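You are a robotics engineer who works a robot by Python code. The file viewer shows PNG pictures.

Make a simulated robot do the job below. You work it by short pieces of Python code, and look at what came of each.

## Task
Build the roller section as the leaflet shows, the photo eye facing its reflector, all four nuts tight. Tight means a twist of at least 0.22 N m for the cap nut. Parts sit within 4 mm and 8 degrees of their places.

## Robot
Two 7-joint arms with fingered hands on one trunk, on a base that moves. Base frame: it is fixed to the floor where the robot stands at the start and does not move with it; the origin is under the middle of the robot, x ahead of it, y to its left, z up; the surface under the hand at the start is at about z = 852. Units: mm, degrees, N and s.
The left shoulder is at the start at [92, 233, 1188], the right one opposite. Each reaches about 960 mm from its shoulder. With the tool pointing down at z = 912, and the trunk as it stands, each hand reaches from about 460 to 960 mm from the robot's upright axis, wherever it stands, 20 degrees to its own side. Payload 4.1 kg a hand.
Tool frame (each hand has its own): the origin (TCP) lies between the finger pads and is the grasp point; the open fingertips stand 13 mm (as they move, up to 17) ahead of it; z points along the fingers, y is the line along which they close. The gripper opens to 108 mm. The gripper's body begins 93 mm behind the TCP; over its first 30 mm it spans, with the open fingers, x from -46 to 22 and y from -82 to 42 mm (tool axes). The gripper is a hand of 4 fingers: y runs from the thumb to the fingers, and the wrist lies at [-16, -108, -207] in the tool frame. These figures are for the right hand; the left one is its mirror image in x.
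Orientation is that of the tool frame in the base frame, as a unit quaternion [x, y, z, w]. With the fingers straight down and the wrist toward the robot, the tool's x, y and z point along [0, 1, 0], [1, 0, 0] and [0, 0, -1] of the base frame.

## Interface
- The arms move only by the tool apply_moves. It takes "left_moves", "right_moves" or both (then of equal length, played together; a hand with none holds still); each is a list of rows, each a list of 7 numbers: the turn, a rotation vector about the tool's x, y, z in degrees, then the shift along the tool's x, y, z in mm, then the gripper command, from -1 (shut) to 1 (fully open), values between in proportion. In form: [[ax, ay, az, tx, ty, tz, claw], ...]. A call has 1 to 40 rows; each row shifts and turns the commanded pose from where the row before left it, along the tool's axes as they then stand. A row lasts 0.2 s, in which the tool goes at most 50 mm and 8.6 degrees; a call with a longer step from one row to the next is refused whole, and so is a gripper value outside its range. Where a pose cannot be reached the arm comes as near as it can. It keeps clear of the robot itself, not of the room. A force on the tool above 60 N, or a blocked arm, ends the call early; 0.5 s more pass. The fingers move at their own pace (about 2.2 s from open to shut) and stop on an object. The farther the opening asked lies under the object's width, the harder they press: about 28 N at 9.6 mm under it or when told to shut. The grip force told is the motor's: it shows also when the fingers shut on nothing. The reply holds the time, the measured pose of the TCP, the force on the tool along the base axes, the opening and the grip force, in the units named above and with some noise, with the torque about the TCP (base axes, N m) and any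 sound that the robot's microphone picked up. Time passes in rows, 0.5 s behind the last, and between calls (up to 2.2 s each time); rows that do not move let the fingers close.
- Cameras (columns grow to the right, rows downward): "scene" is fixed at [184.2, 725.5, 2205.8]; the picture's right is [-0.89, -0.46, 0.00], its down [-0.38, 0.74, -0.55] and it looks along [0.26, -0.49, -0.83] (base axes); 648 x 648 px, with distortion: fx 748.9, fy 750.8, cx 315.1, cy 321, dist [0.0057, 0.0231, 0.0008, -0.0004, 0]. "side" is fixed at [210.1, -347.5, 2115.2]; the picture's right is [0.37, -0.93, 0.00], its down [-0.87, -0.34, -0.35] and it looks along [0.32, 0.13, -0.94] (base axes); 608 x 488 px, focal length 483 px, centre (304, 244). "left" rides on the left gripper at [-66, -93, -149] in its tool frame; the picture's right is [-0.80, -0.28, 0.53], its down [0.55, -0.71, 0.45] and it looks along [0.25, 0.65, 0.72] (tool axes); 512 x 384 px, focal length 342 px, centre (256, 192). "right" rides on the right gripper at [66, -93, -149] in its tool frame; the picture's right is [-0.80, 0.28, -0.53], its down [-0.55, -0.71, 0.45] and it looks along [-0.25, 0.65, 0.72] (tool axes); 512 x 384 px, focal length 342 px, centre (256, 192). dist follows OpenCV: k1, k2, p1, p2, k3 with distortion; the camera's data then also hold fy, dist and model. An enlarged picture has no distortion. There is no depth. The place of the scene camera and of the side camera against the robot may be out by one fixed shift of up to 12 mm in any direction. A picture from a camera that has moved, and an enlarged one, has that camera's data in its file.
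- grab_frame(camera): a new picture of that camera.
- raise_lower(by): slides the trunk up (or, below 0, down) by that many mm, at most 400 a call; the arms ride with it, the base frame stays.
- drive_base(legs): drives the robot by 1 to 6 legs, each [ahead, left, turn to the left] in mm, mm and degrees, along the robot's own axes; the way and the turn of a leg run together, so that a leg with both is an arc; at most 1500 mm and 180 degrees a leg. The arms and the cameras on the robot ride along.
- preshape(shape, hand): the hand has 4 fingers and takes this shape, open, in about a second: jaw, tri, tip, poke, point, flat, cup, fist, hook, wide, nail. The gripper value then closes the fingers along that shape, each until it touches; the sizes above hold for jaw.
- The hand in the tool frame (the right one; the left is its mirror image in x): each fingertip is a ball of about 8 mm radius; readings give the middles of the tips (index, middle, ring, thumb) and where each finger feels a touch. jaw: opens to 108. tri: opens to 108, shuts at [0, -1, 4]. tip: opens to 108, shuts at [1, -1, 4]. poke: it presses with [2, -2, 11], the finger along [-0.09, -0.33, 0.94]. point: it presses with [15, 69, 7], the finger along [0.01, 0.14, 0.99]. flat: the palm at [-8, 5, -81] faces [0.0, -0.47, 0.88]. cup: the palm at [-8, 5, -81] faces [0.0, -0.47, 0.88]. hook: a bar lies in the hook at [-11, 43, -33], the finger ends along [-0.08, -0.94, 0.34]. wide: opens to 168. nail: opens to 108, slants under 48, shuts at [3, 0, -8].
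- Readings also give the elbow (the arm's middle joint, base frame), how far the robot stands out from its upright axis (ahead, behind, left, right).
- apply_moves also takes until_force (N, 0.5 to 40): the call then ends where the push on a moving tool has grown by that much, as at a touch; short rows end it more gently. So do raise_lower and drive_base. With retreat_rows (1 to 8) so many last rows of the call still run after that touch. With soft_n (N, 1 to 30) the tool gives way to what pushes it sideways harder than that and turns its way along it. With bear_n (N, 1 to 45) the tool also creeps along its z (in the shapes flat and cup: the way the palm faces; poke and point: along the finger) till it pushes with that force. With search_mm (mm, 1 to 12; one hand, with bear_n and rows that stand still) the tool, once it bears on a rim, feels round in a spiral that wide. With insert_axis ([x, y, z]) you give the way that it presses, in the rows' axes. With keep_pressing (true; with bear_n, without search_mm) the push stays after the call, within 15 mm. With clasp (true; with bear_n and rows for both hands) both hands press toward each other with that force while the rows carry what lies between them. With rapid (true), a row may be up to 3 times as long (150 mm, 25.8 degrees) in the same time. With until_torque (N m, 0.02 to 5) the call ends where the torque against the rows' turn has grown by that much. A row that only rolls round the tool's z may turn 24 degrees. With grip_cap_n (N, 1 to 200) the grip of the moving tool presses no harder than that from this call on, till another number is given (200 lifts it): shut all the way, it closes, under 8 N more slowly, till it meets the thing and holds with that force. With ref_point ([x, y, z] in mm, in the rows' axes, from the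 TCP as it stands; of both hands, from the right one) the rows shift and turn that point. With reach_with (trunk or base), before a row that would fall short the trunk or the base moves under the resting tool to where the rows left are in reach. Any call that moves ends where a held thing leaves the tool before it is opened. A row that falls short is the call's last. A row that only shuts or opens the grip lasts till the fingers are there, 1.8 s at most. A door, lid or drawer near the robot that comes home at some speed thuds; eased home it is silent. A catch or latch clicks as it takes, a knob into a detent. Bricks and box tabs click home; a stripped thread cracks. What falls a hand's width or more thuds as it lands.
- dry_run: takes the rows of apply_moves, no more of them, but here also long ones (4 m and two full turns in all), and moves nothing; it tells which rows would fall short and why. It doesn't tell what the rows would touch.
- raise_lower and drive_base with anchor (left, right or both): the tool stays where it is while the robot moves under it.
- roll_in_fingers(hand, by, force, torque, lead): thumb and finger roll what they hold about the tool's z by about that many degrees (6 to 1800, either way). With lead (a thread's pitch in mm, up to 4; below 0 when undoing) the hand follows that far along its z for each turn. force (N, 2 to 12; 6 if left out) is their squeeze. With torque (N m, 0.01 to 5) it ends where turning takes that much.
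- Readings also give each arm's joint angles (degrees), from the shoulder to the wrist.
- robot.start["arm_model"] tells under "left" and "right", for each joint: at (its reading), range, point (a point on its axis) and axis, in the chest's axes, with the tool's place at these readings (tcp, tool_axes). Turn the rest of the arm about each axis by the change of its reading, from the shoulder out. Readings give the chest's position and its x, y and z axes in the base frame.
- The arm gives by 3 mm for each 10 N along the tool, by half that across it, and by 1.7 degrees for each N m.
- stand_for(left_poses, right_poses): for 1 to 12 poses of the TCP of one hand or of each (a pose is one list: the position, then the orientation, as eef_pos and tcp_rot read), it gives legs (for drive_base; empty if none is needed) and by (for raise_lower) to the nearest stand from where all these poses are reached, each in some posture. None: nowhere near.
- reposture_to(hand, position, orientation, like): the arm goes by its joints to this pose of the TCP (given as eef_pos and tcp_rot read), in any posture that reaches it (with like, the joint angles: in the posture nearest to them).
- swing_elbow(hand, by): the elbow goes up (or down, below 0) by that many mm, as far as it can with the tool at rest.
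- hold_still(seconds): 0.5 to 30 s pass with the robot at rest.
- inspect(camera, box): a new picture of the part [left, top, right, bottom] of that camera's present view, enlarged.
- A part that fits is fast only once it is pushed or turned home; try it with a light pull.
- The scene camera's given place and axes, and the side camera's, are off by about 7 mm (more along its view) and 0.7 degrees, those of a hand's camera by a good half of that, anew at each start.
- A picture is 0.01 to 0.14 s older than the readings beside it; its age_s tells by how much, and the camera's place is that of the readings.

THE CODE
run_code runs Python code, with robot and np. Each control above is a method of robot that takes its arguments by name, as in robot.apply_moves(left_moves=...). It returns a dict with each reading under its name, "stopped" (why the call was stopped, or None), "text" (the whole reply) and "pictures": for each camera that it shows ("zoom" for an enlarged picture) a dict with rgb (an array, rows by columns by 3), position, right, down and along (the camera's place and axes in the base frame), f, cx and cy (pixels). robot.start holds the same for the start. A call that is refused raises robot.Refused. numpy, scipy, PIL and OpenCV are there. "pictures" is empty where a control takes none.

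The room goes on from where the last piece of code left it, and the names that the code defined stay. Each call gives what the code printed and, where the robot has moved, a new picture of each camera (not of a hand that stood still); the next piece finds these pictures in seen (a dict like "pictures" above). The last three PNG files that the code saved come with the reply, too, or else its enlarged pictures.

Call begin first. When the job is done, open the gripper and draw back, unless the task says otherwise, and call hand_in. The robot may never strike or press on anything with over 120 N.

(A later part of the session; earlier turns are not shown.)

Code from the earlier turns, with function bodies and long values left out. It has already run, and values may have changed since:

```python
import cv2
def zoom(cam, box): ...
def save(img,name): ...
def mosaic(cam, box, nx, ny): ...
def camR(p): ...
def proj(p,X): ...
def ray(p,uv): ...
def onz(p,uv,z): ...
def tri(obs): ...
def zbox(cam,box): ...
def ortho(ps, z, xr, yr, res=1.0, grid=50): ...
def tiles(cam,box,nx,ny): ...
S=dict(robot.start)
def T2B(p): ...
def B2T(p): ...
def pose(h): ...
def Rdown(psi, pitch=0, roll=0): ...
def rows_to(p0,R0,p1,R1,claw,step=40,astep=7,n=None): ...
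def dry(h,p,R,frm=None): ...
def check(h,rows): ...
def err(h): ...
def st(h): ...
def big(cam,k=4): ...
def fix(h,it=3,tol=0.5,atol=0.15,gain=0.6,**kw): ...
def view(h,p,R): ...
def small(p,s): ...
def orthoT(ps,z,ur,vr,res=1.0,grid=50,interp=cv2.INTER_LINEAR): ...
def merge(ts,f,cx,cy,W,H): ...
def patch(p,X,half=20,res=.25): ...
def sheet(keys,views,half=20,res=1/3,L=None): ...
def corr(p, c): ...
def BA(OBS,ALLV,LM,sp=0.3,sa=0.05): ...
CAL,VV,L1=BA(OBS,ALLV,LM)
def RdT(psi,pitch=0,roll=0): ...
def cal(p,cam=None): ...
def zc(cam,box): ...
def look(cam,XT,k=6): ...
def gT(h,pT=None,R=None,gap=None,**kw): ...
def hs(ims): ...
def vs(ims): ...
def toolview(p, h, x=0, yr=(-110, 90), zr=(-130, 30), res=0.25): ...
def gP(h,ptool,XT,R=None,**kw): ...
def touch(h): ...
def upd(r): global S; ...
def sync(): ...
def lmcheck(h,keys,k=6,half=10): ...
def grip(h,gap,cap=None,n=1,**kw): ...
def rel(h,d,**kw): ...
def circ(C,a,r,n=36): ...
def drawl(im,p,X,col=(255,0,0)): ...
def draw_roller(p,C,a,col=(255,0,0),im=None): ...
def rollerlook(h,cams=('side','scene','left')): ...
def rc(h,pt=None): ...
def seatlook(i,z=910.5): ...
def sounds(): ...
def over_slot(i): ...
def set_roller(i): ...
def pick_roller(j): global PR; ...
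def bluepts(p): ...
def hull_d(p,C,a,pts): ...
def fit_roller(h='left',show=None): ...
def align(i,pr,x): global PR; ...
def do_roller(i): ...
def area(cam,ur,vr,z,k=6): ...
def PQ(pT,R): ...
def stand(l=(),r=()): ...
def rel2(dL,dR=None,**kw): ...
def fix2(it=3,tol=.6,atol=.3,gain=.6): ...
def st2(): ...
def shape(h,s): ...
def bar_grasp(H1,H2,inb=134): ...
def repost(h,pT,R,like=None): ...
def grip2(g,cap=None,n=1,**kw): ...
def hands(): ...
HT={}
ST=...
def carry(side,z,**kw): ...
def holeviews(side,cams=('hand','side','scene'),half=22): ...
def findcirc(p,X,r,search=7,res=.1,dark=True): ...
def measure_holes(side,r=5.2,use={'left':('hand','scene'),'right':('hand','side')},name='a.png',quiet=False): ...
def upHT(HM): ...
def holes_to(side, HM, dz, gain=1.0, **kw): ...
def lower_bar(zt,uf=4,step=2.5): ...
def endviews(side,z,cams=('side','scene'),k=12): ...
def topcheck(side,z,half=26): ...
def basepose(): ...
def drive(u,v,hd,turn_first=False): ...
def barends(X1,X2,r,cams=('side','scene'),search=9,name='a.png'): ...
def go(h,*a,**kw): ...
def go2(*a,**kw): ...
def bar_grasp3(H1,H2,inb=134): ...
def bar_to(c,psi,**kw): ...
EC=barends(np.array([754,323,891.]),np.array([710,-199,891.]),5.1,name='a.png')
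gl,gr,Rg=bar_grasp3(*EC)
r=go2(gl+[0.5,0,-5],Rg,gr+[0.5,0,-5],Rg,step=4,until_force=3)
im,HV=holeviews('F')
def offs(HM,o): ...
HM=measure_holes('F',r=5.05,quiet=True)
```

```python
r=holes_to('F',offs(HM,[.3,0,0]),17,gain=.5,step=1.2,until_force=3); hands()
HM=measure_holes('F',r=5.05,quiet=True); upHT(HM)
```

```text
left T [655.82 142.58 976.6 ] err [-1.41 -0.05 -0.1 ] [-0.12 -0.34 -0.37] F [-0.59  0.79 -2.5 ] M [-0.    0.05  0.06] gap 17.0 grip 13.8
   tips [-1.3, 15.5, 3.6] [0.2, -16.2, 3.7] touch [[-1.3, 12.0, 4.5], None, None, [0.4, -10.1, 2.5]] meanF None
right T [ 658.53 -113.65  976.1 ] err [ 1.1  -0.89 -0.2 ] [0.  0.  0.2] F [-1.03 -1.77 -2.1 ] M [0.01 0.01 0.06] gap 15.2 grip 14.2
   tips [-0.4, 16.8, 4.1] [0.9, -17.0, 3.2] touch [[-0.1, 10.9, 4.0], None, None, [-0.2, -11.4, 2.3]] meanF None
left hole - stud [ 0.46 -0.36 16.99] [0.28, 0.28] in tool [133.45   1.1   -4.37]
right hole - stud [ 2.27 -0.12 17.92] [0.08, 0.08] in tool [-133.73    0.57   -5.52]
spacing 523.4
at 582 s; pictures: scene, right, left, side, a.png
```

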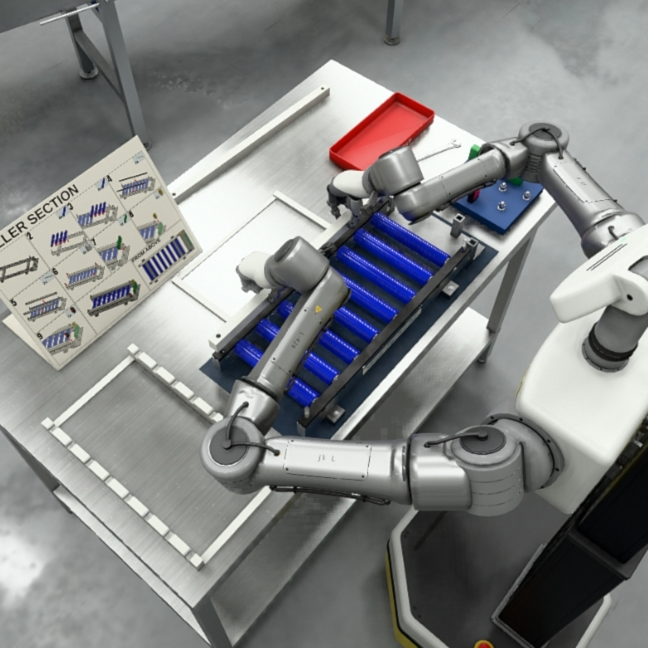

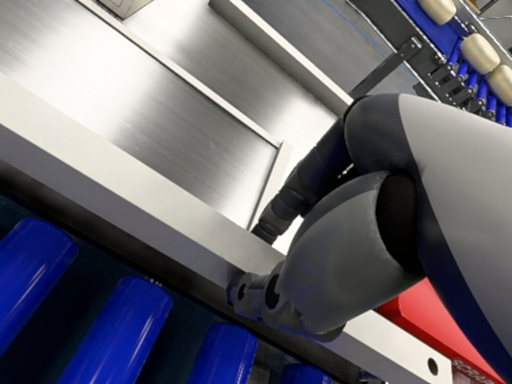

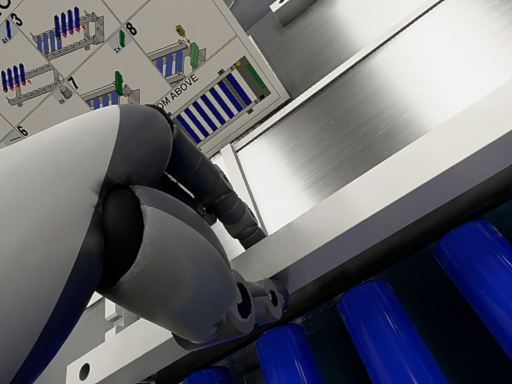

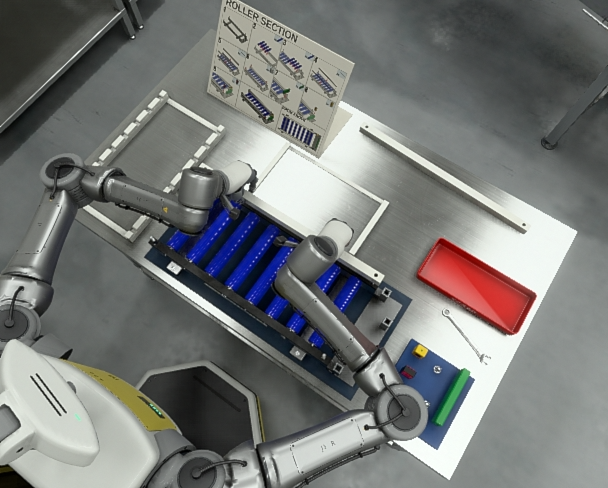

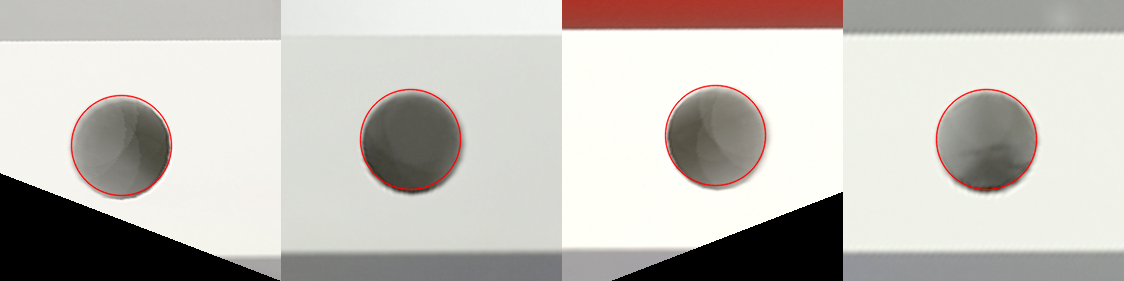

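```python
rel2([0,0,-1],[-1.2,0,-1.5]); r=lower_bar(942.5,uf=5,step=2)
save(vs([endviews('F',945),hs([look('left',[657,120,935],2),look('right',[657,-90,935],2)])]),'a.png')
```

```text
STOPPED: stopped in row 17 (right hand): the force on the tool changed by as much as was asked; the commanded pose now lies on the row's line, as far along as the tool got
left T [657.37 142.52 949.2 ] err [0. 0. 0.] [0. 0. 0.] F [0.64 0.35 0.4 ] M [ 0.03  0.02 -0.03] gap 18.5 grip 13.4
   tips [-0.4, 16.0, 4.8] [-0.2, -17.3, 3.3] touch [[-0.3, 11.1, 4.5], None, None, [-0.6, -11.1, 2.9]] meanF None
right T [ 655.94 -114.45  948.5 ] err [0. 0. 0.] [0. 0. 0.] F [1.4  0.63 1.8 ] M [ 0.02 -0.03 -0.09] gap 16.3 grip 14.0
   tips [0.7, 15.8, 3.5] [0.9, -17.0, 3.2] touch [[0.5, 12.4, 3.9], None, None, [-0.1, -9.2, 2.8]] meanF None
at 587 s; pictures: scene, right, left, side, a.png
```

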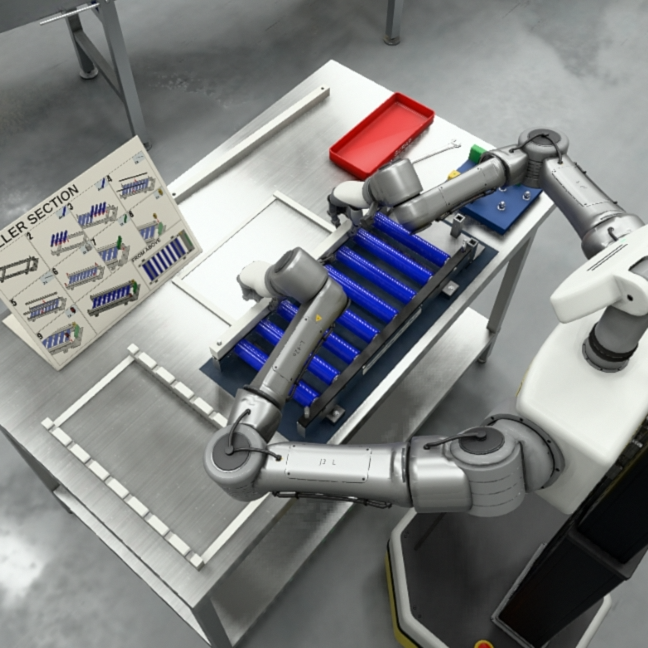

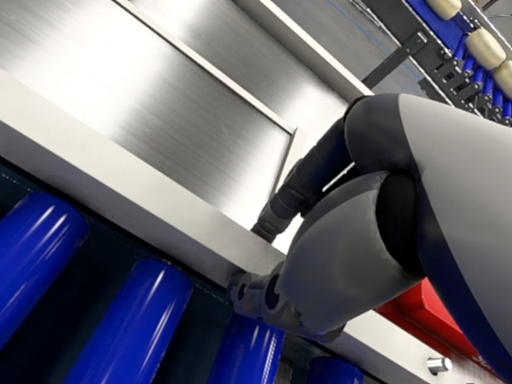

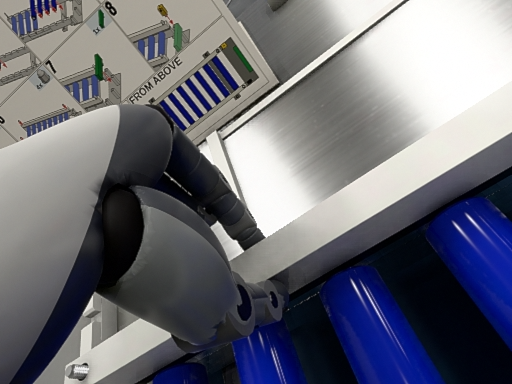

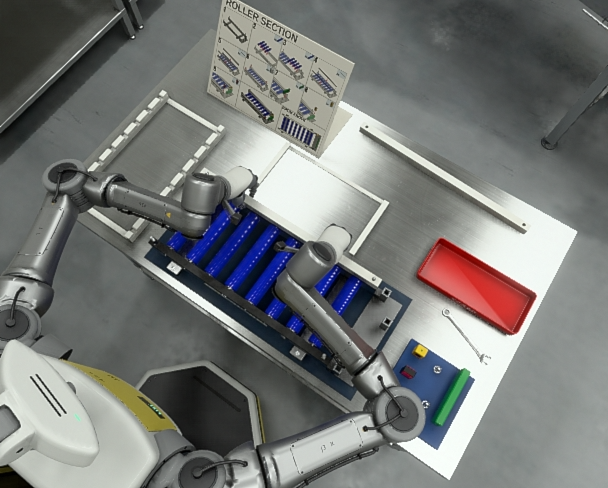

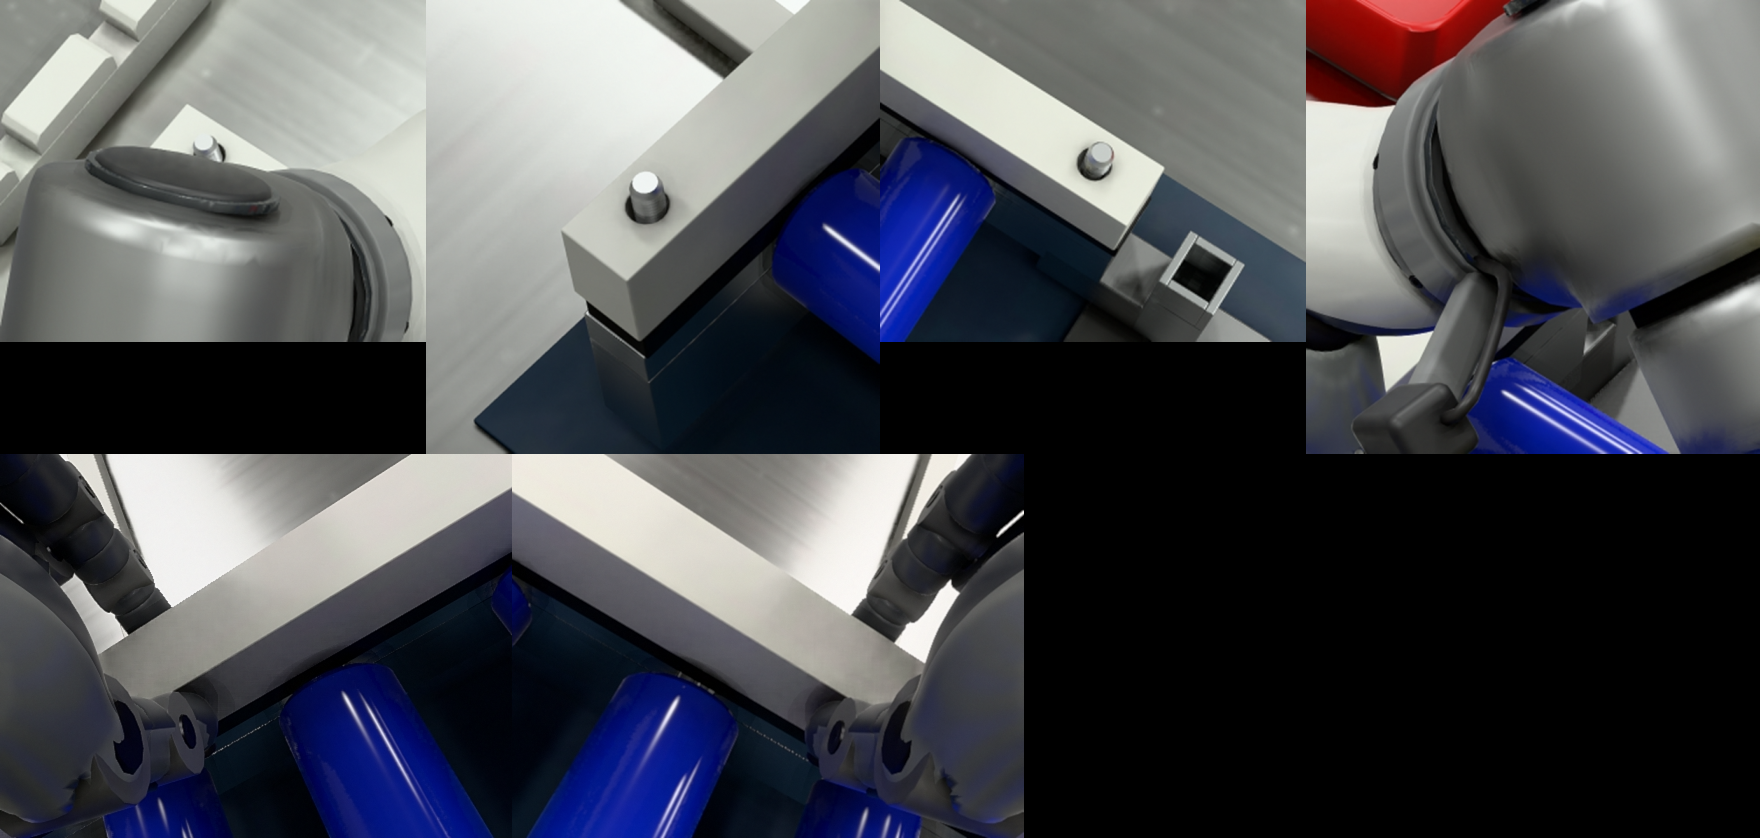

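```python
grip2(34,n=2); print(sounds()); rel2([0,0,22],step=6); rel2([0,0,90],step=30)
go2([600,500,1100],RdT(-10),[600,-480,1100],RdT(10))
def topcheck(side,z,half=26,w=10):
    rows=[]
    for c in ('side','scene'):
        row=[]
        for e in ('left','right'):
            X=T2B([*ST[side][e][:2],z]); p=look(c,B2T(X),12); q=dict(p)
            im=patch(q,X,half,.13); c0=im.shape[0]/2; s=1/.13; sg=1 if e=='left' else -1
            cv2.rectangle(im,(int(c0-sg*18*s),int(c0-w*s)),(int(c0+sg*40*s),int(c0+w*s)),(255,0,0),1); cv2.circle(im,(int(c0),int(c0)),int(5.1*s),(255,0,0),1)
            row.append(im)
        rows.append(hs(row))
    return hs(rows)
save(topcheck('F',952,w=11),'a.png')
drive(55,-160,45)
```

```text
[]
None [  52.77 -161.92   44.26] []
at 598 s; pictures: scene, right, left, side, a.png
```

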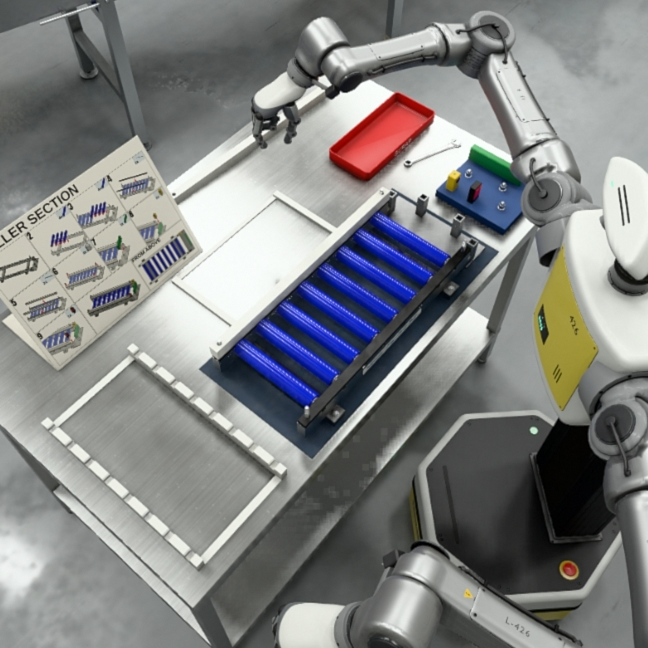

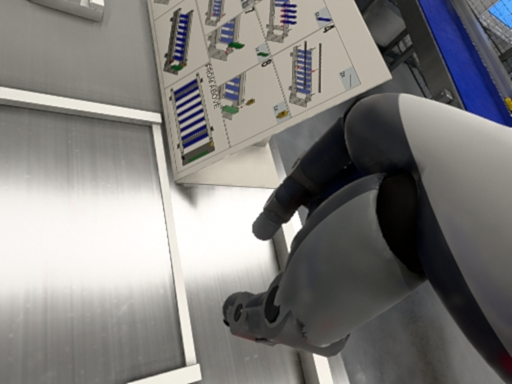

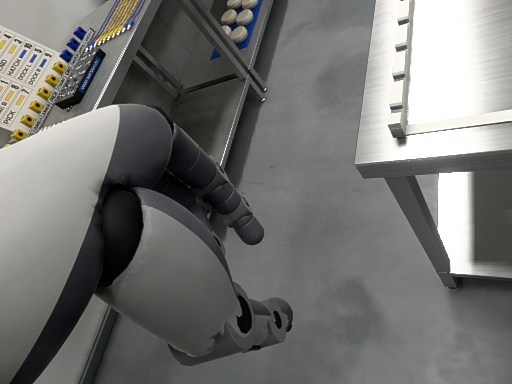

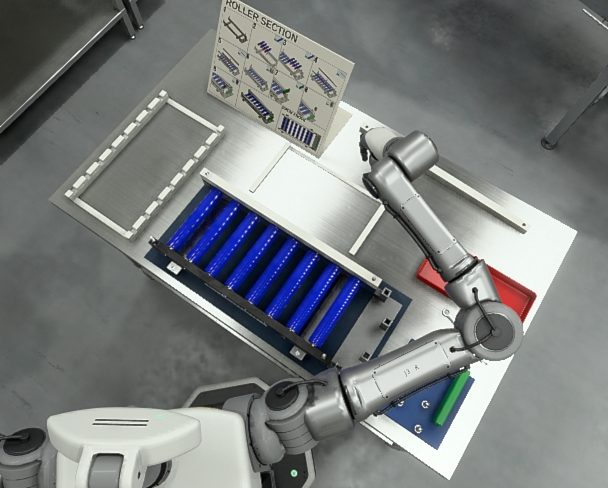

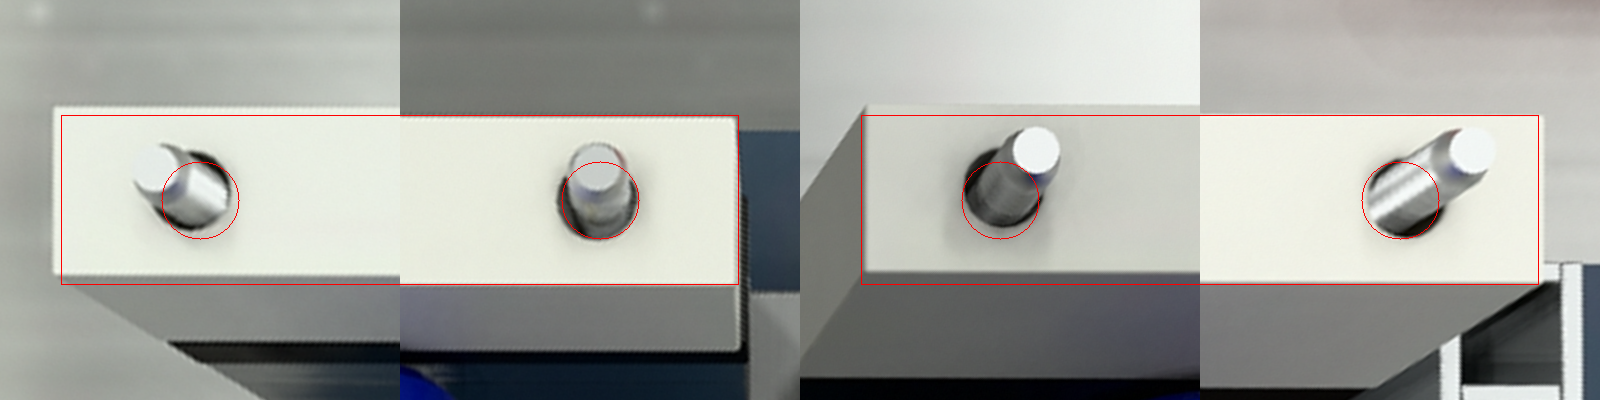

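```python
h='right'
ED=[B2T(L1['D1']),B2T(L1['D2'])]; Dc=(ED[0]+ED[1])/2; _,_,Rd=bar_grasp(*ED); print(Dc)
shape(h,'jaw'); gT(h,[900,-240,1020],Rd,gap=36); gP(h,[-3,-.5,0],[Dc[0],Dc[1],915],Rd,still=1); fix(h); st(h); print(S['right_joint angles'],S['chest position'])
p=look(h,[1060,-200,879],2); b=orthoT(p,879,(1010,1110),(-270,-150),.3,grid=10)
r=gP(h,[-3,-.5,0],[Dc[0],Dc[1],872],Rd,step=4,until_force=3); st(h); print(touch(h))
save(hs([b,look('scene',[1060,-244,890],8),look(h,[1060,-244,875],2)]),'a.png')
```

```text
[1059.67 -244.28  879.01]
right T [1060.04 -241.37  914.4 ] err [-0.29 -0.06 -0.6 ] [-0.26  0.22  0.15] F [-0.16 -0.65 -1.2 ] M [ 0.02 -0.01  0.05] gap 36.8 grip 0.0
[45.2, 76.5, -48.8, 64.1, 58.9, -57.2, 53.2] [20.0, -165.1, 1168.2]
right T [1062.34 -240.23  871.2 ] err [ 2.02  1.08 -0.8 ] [-0.1   0.24  0.15] F [ 0.35 -0.64 -0.2 ] M [-0.03  0.01 -0.01] gap 36.8 grip 0.0
None
at 608 s; pictures: scene, right, side, a.png
```

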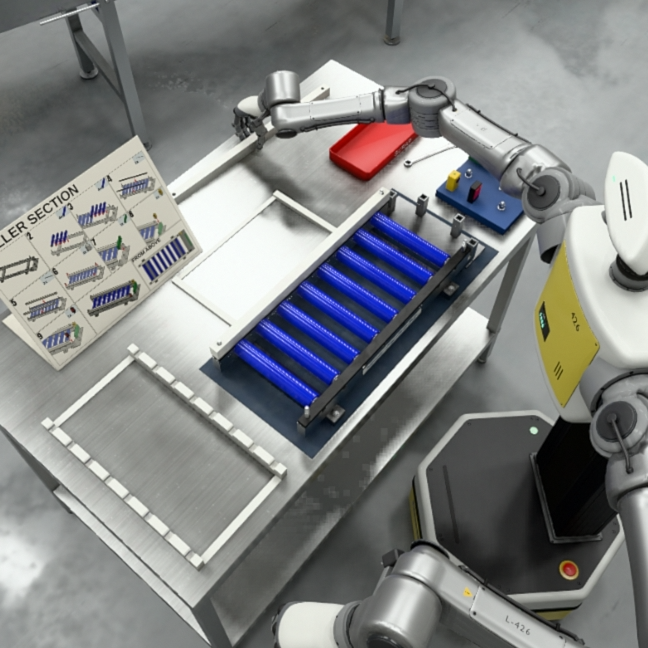

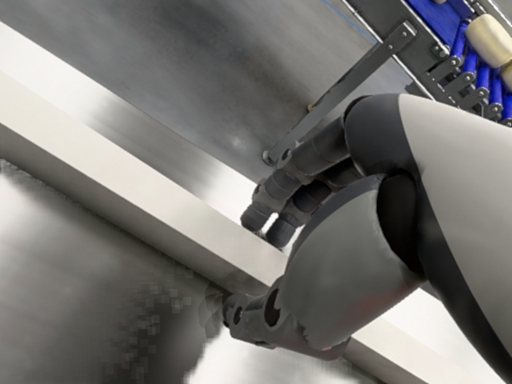

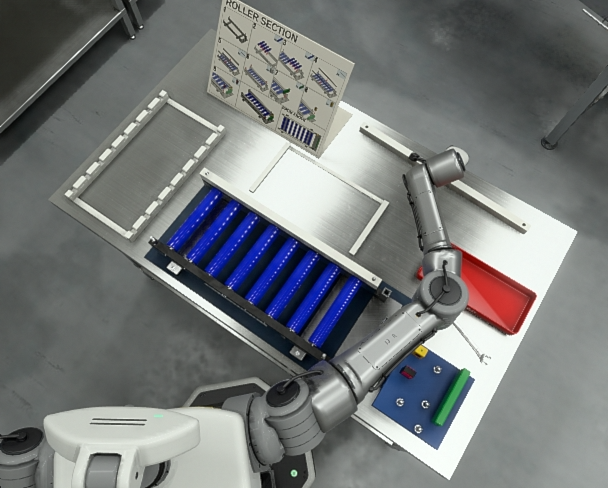

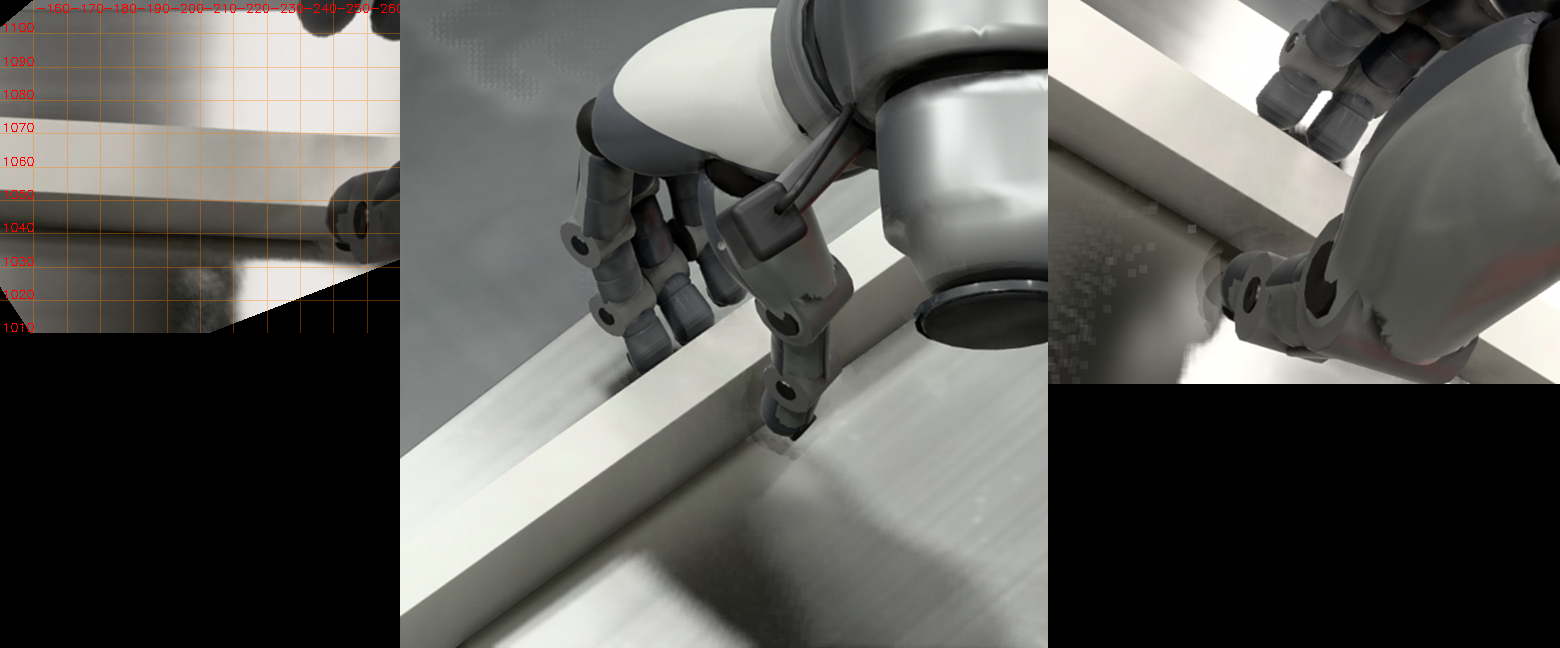

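```python
rel(h,[-2,-1,1.5],still=1); st(h)
grip(h,8,cap=22,n=3); st(h); print(touch(h))
rel(h,[0,0,14],step=3,still=3); st(h); print(touch(h),S.get('right_mean force'))
rel(h,[-60,0,45],step=10,still=2)
P,R=pose(h); c=B2T(P+R@[-3,0,-6]); d=B2T(R[:,0]); E=barends(c+261.8*d,c-261.8*d,5.1)
```

```text
right T [1059.78 -242.05  873.5 ] err [1.46 0.26 0.  ] [-0.26  0.22  0.15] F [-0.3  -0.48  0.5 ] M [-0.05 -0.   -0.01] gap 36.8 grip 0.1
right T [1060.21 -242.15  873.1 ] err [ 1.89  0.16 -0.4 ] [-0.1   0.24  0.15] F [ 0.07 -0.29  0.  ] M [ 0.02 -0.02  0.  ] gap 16.9 grip 22.3
[[8.7, 10.0, 4.2], [-9.1, 10.1, 3.2], [-27.1, 10.1, -0.2], [-0.2, -12.4, 3.2]]
right T [1060.1  -241.66  885.3 ] err [ 1.78  0.64 -2.2 ] [-0.1   0.24  0.15] F [-0.3  -0.48 -2.5 ] M [ 0.   -0.02  0.  ] gap 16.5 grip 22.1
[[9.0, 10.4, 3.4], [-9.3, 10.3, 4.2], [-27.2, 10.8, 0.5], [-0.4, -12.1, 2.8]] [-0.04, 0.03, -3.15]
[1018.59   16.46  930.69] [0.08, 0.08]
[ 976.5  -505.    942.55] [0.04, 0.04]
at 615 s; pictures: scene, right, side, a.png
```

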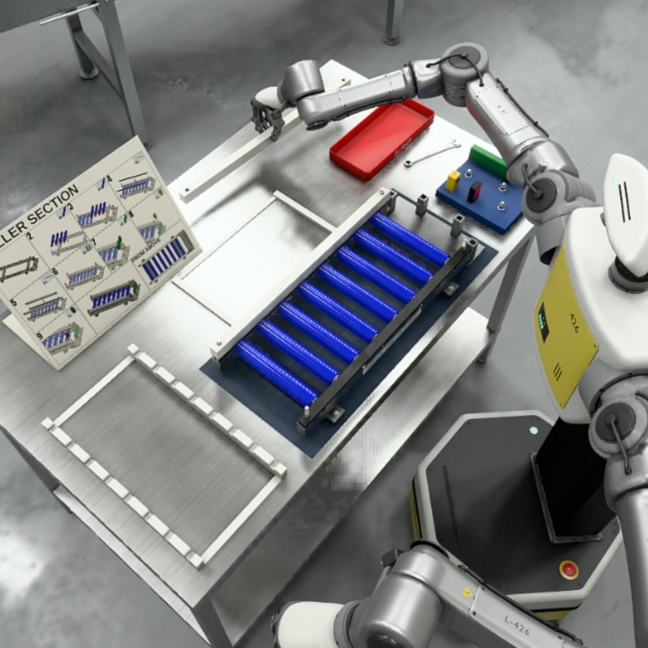

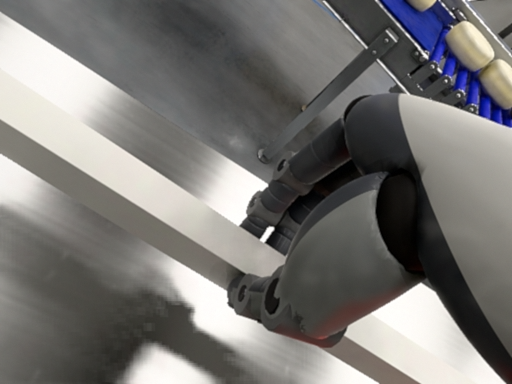

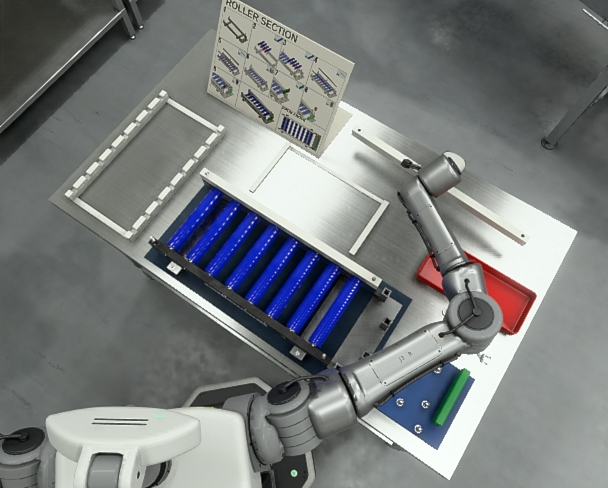

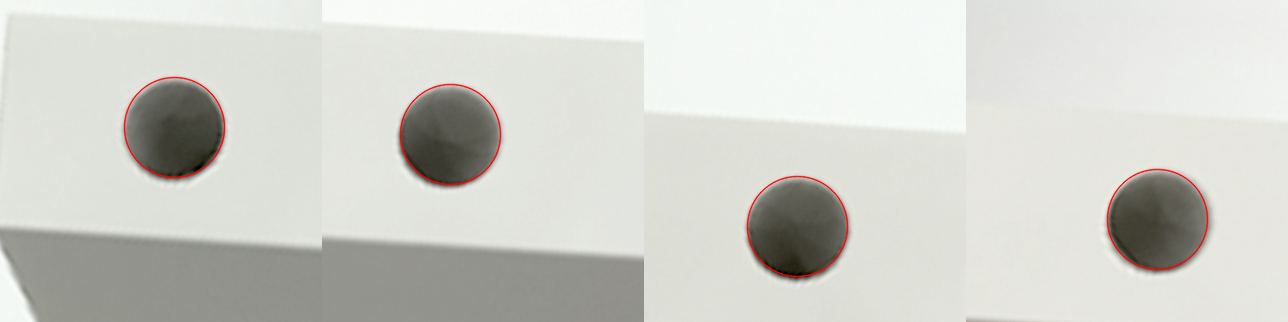

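```python
gT(h,[980,-242,965],step=12); gT(h,[800,-242,965],RdT(1.5),step=16); gT(h,[800,18,965],step=20,still=1); st(h); print(S['right_joint angles'])
P,R=pose(h); c=B2T(P+R@[-3,0,-6]); d=B2T(R[:,0]); save(hs([look('scene',[800,18,950],2.3),look('side',[800,18,950],2.3)]),'b.png')
gT(h,[800,18,912],step=10)
r=gT(h,[800,18,878],step=2.5,until_force=4.5); st(h)
save(hs([look('scene',[800,18,890],2.3),look('side',[800,18,890],2.3)]),'a.png')
```

```text
right T [800.45  19.49 964.2 ] err [ 0.45  1.49 -0.8 ] [ 0.02 -0.16 -0.08] F [ 0.5 -0.4 -3.7] M [ 0.02 -0.05 -0.01] gap 16.5 grip 22.2
[52.6, 68.1, -50.1, 114.2, 45.4, -96.7, 93.9]
STOPPED: stopped in row 13 (right hand): the force on the tool changed by as much as was asked; the commanded pose now lies on the row's line, as far along as the tool got
right T [799.81  19.13 885.1 ] err [0. 0. 0.] [0. 0. 0.] F [ 0.54  0.33 -1.9 ] M [0.03 0.02 0.01] gap 17.1 grip 22.2
at 628 s; pictures: scene, right, side, b.png, a.png
```

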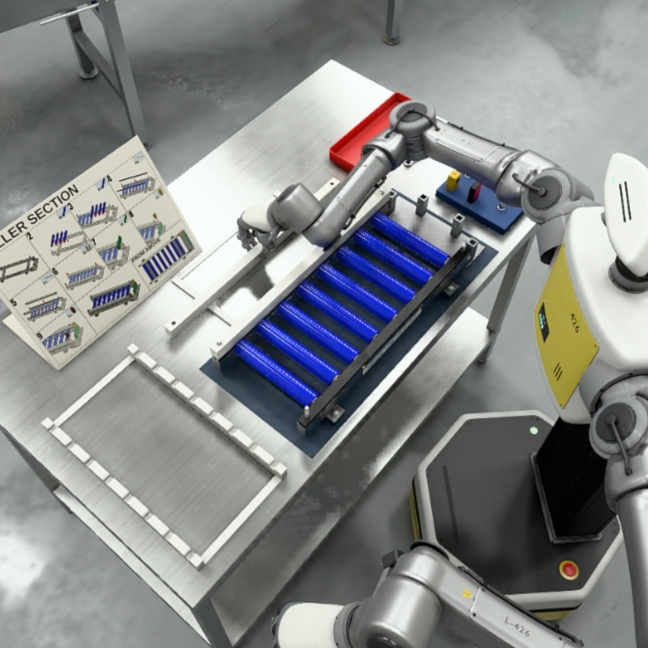

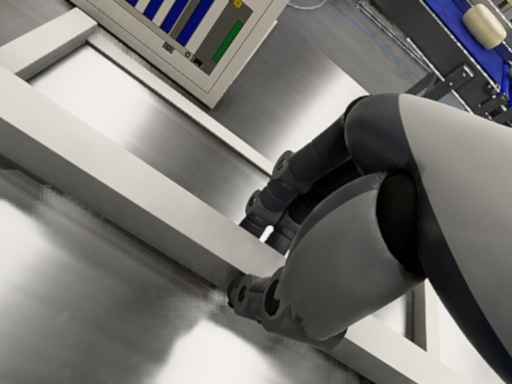

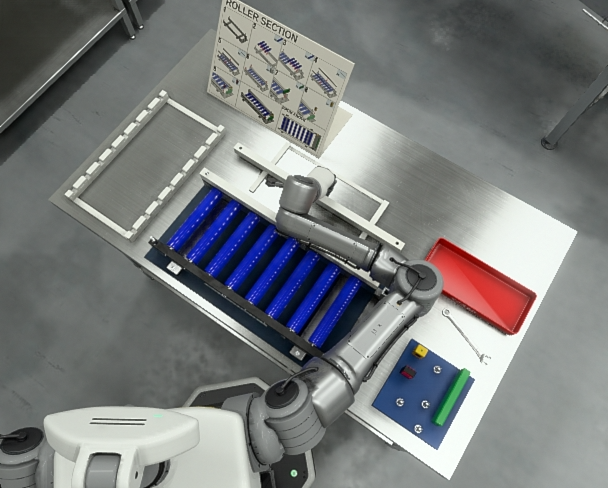

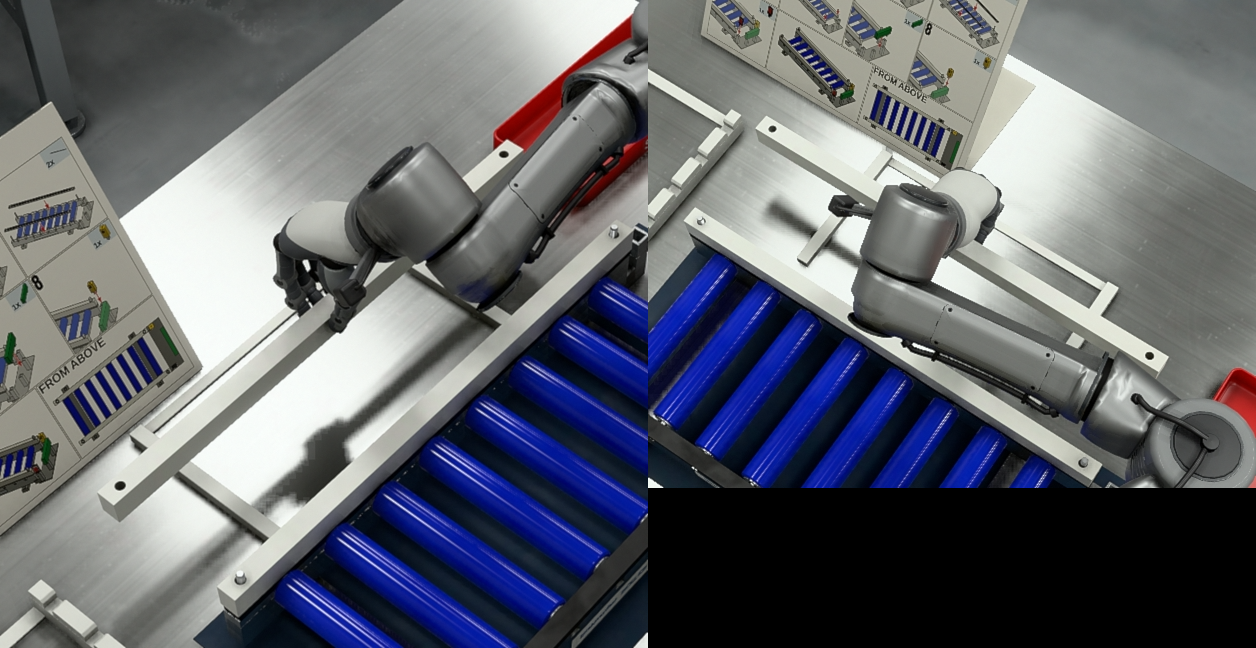

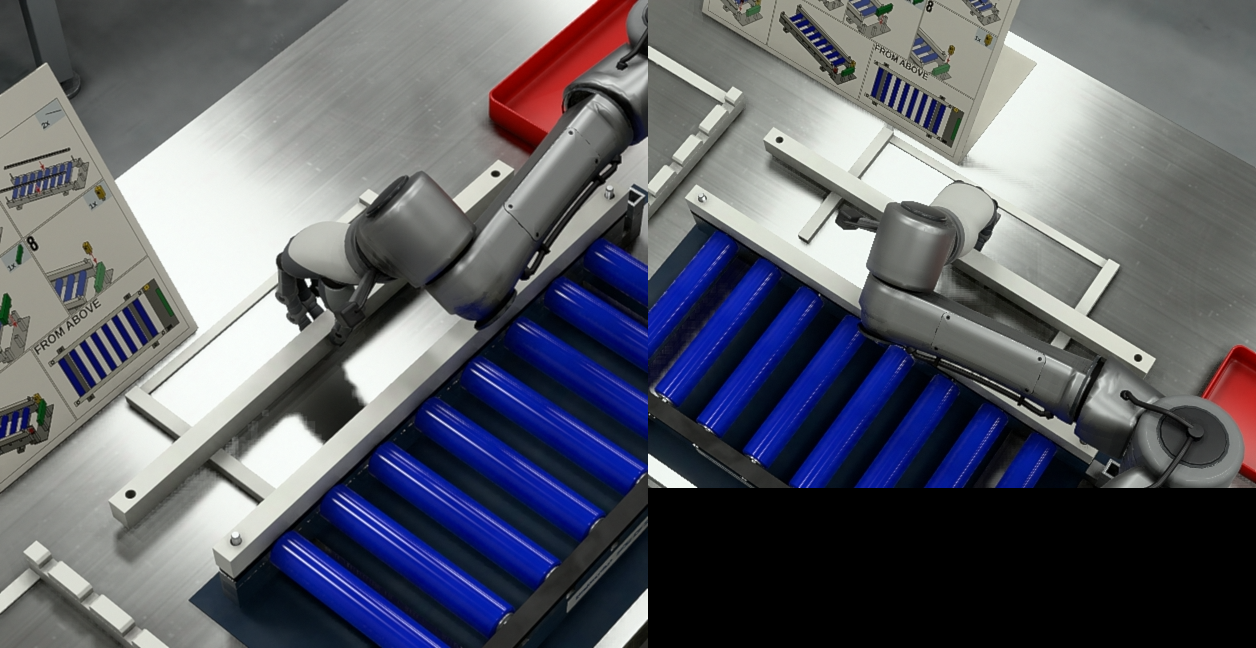

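```python
grip(h,37,n=2); print(sounds()); rel(h,[0,0,25],step=8); rel(h,[0,0,120],step=30); gT(h,[760,-150,1100],RdT(30))
drive(0,15,0,turn_first=True); st2()
shape('right','tip')
ED=barends(np.array([797,278,891.]),np.array([803,-245,891.]),5.1,name='b.png')
gT('left',[680,420,1060],RdT(-90,-25),gap=20); gT('left',[715,345,945],still=3); st('left')
save(vs([hs([look('left',[655,294,928],6),look('left',[647,238,926],6)]),hs([look('left',[647,150,926],6),look('left',[647,-50,926],6)])]),'a.png')
```

```text
[]
None [ 1.35 21.03 -1.04] []
left T [ 609.52  479.63 1098.8 ] err [0. 0. 0.] [0. 0. 0.] F [0.19 0.04 0.7 ] M [-0.01 -0.    0.01] gap 35.5 grip 0.1
right T [ 507.8  -477.74 1101.5 ] err [0. 0. 0.] [0. 0. 0.] F [ 0.67 -0.26  0.6 ] M [0.01 0.   0.01] gap 36.3 grip 0.0
[799.45 278.89 890.69] [0.11, 0.11]
[ 798.53 -244.49  890.75] [0.02, 0.02]
left T [713.56 342.96 946.4 ] err [-1.44 -2.04  1.4 ] [-0.1  -0.03  0.05] F [-0.38 -0.6  -0.4 ] M [ 0.   -0.01  0.02] gap 20.2 grip 0.1
at 644 s; pictures: scene, right, left, side, b.png, a.png
```

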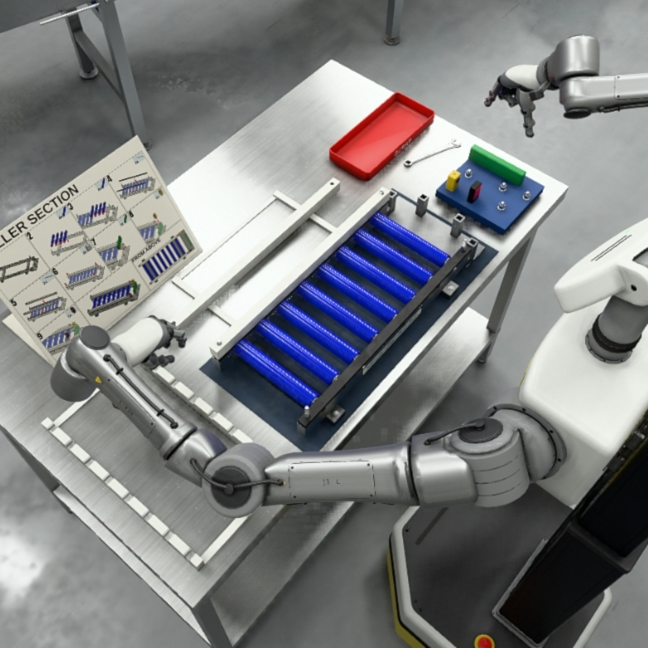

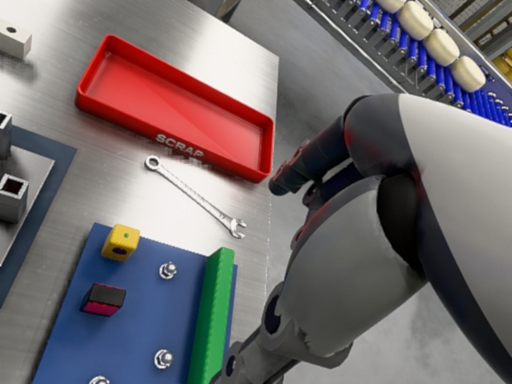

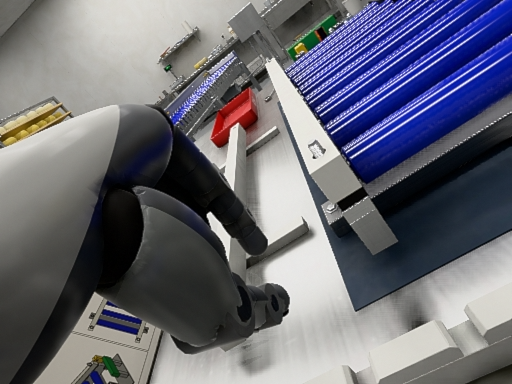

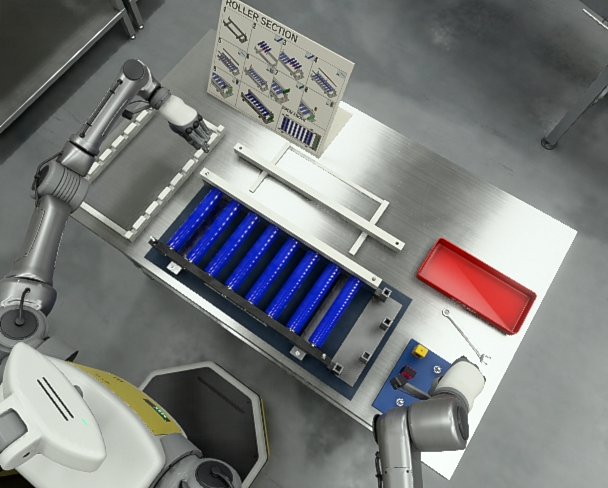

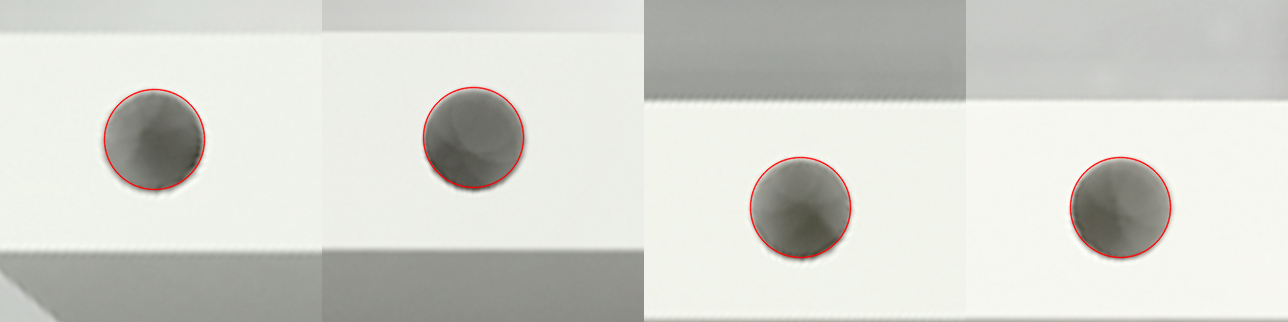

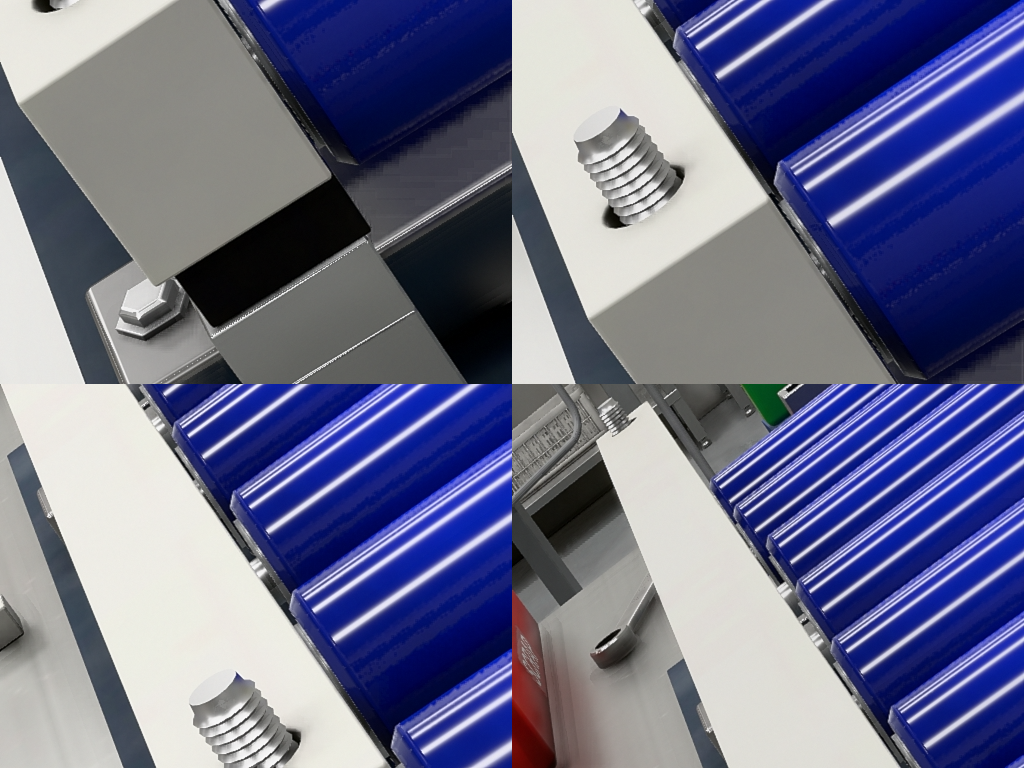

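```python
def vertview(p,O,eu,a=(-20,20),zr=(900,970),res=.1,grid=5):
    # vertical plane through O (table axes), horizontal axis eu
    xs=np.arange(a[0],a[1],res); zs=np.arange(zr[1],zr[0],-res); X,Z=np.meshgrid(xs,zs)
    P=np.array([O[0],O[1],0.])+X[...,None]*np.array([eu[0],eu[1],0.])+Z[...,None]*np.array([0,0,1.])
    uv=proj(p,T2B(P)).astype(np.float32); out=cv2.remap(p['rgb'],uv[...,0]-.5,uv[...,1]-.5,cv2.INTER_CUBIC)
    out=(255*(out/255.)**.7).astype(np.uint8)
    for z in range(int(np.ceil(zr[0]/grid)*grid),int(zr[1]),grid):
        r=int((zr[1]-z)/res); cv2.line(out,(0,r),(25,r),(255,0,0),1); cv2.putText(out,str(z),(1,r-2),0,.4,(255,0,0),1)
    c=int(-a[0]/res); cv2.line(out,(c,0),(c,15),(255,0,0),1); cv2.line(out,(c,out.shape[0]-15),(c,out.shape[0]),(255,0,0),1)
    return out
p=look('left',[657,290,935],3.5)
save(hs([vertview(p,[657.3,294.4],[-1,0]),vertview(p,[657.3,276.4],[-1,0])]),'a.png')
```

```text
at 644 s; pictures: a.png
```

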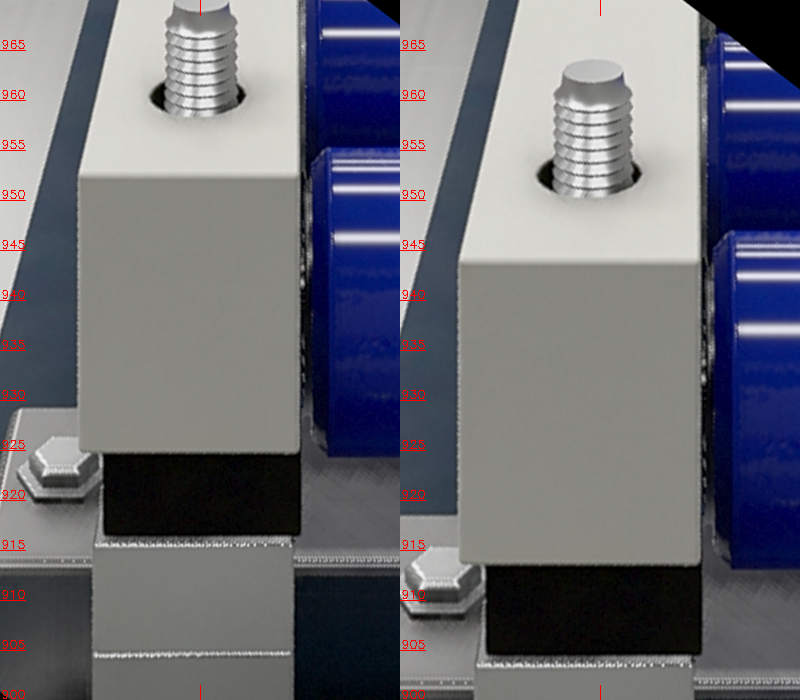

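```python
gT('left',[680,400,1060]); gT('left',[700,250,1050],RdT(0),gap=35)
gl,gr,Rg=bar_grasp3(*ED); L1['Cl']=T2B(ED[0]); L1['Cr']=T2B(ED[1])
go2([760,150,1030],Rg,[740,-115,1030],Rg,gaps=(35,35))
go2(gl+[0.5,0,30],Rg,gr+[0.5,0,30],Rg,step=20,still=1); fix2(2,gain=.5)
r=go2(gl+[0.5,0,-5],Rg,gr+[0.5,0,-5],Rg,step=4,until_force=3); st2(); assert not r['stopped']
fix2(2,gain=.5,tol=1.2); st2(); print(touch('left'),touch('right'))
save(hs([lmcheck('left',['Cl']),lmcheck('right',['Cr']),look('left',gl,3),look('right',gr,3)]),'a.png')
```

```text
left T [798.79 144.45 886.  ] err [-0.93 -0.44  0.29] [ 0.02 -0.16  0.05] F [ 1.08 -0.68 -0.1 ] M [ 0.02 -0.03 -0.02] gap 34.4 grip 0.1
right T [ 800.41 -109.25  884.5 ] err [ 1.14  1.23 -1.24] [ 0.27 -0.21 -0.27] F [ 0.68 -1.18  0.7 ] M [-0.01  0.03 -0.02] gap 34.8 grip 0.0
left T [799.26 143.74 884.9 ] err [-0.46 -1.15 -0.81] [-0.11  0.23 -0.27] F [-0.23  0.56  0.5 ] M [ 0.   -0.01  0.  ] gap 34.4 grip 0.1
right T [ 800.64 -109.82  885.6 ] err [ 1.38  0.67 -0.14] [-0.41  0.04  0.3 ] F [-0.2  -0.46 -0.3 ] M [-0.    0.01  0.01] gap 34.8 grip 0.1
None None
at 660 s; pictures: scene, right, left, side, a.png
```

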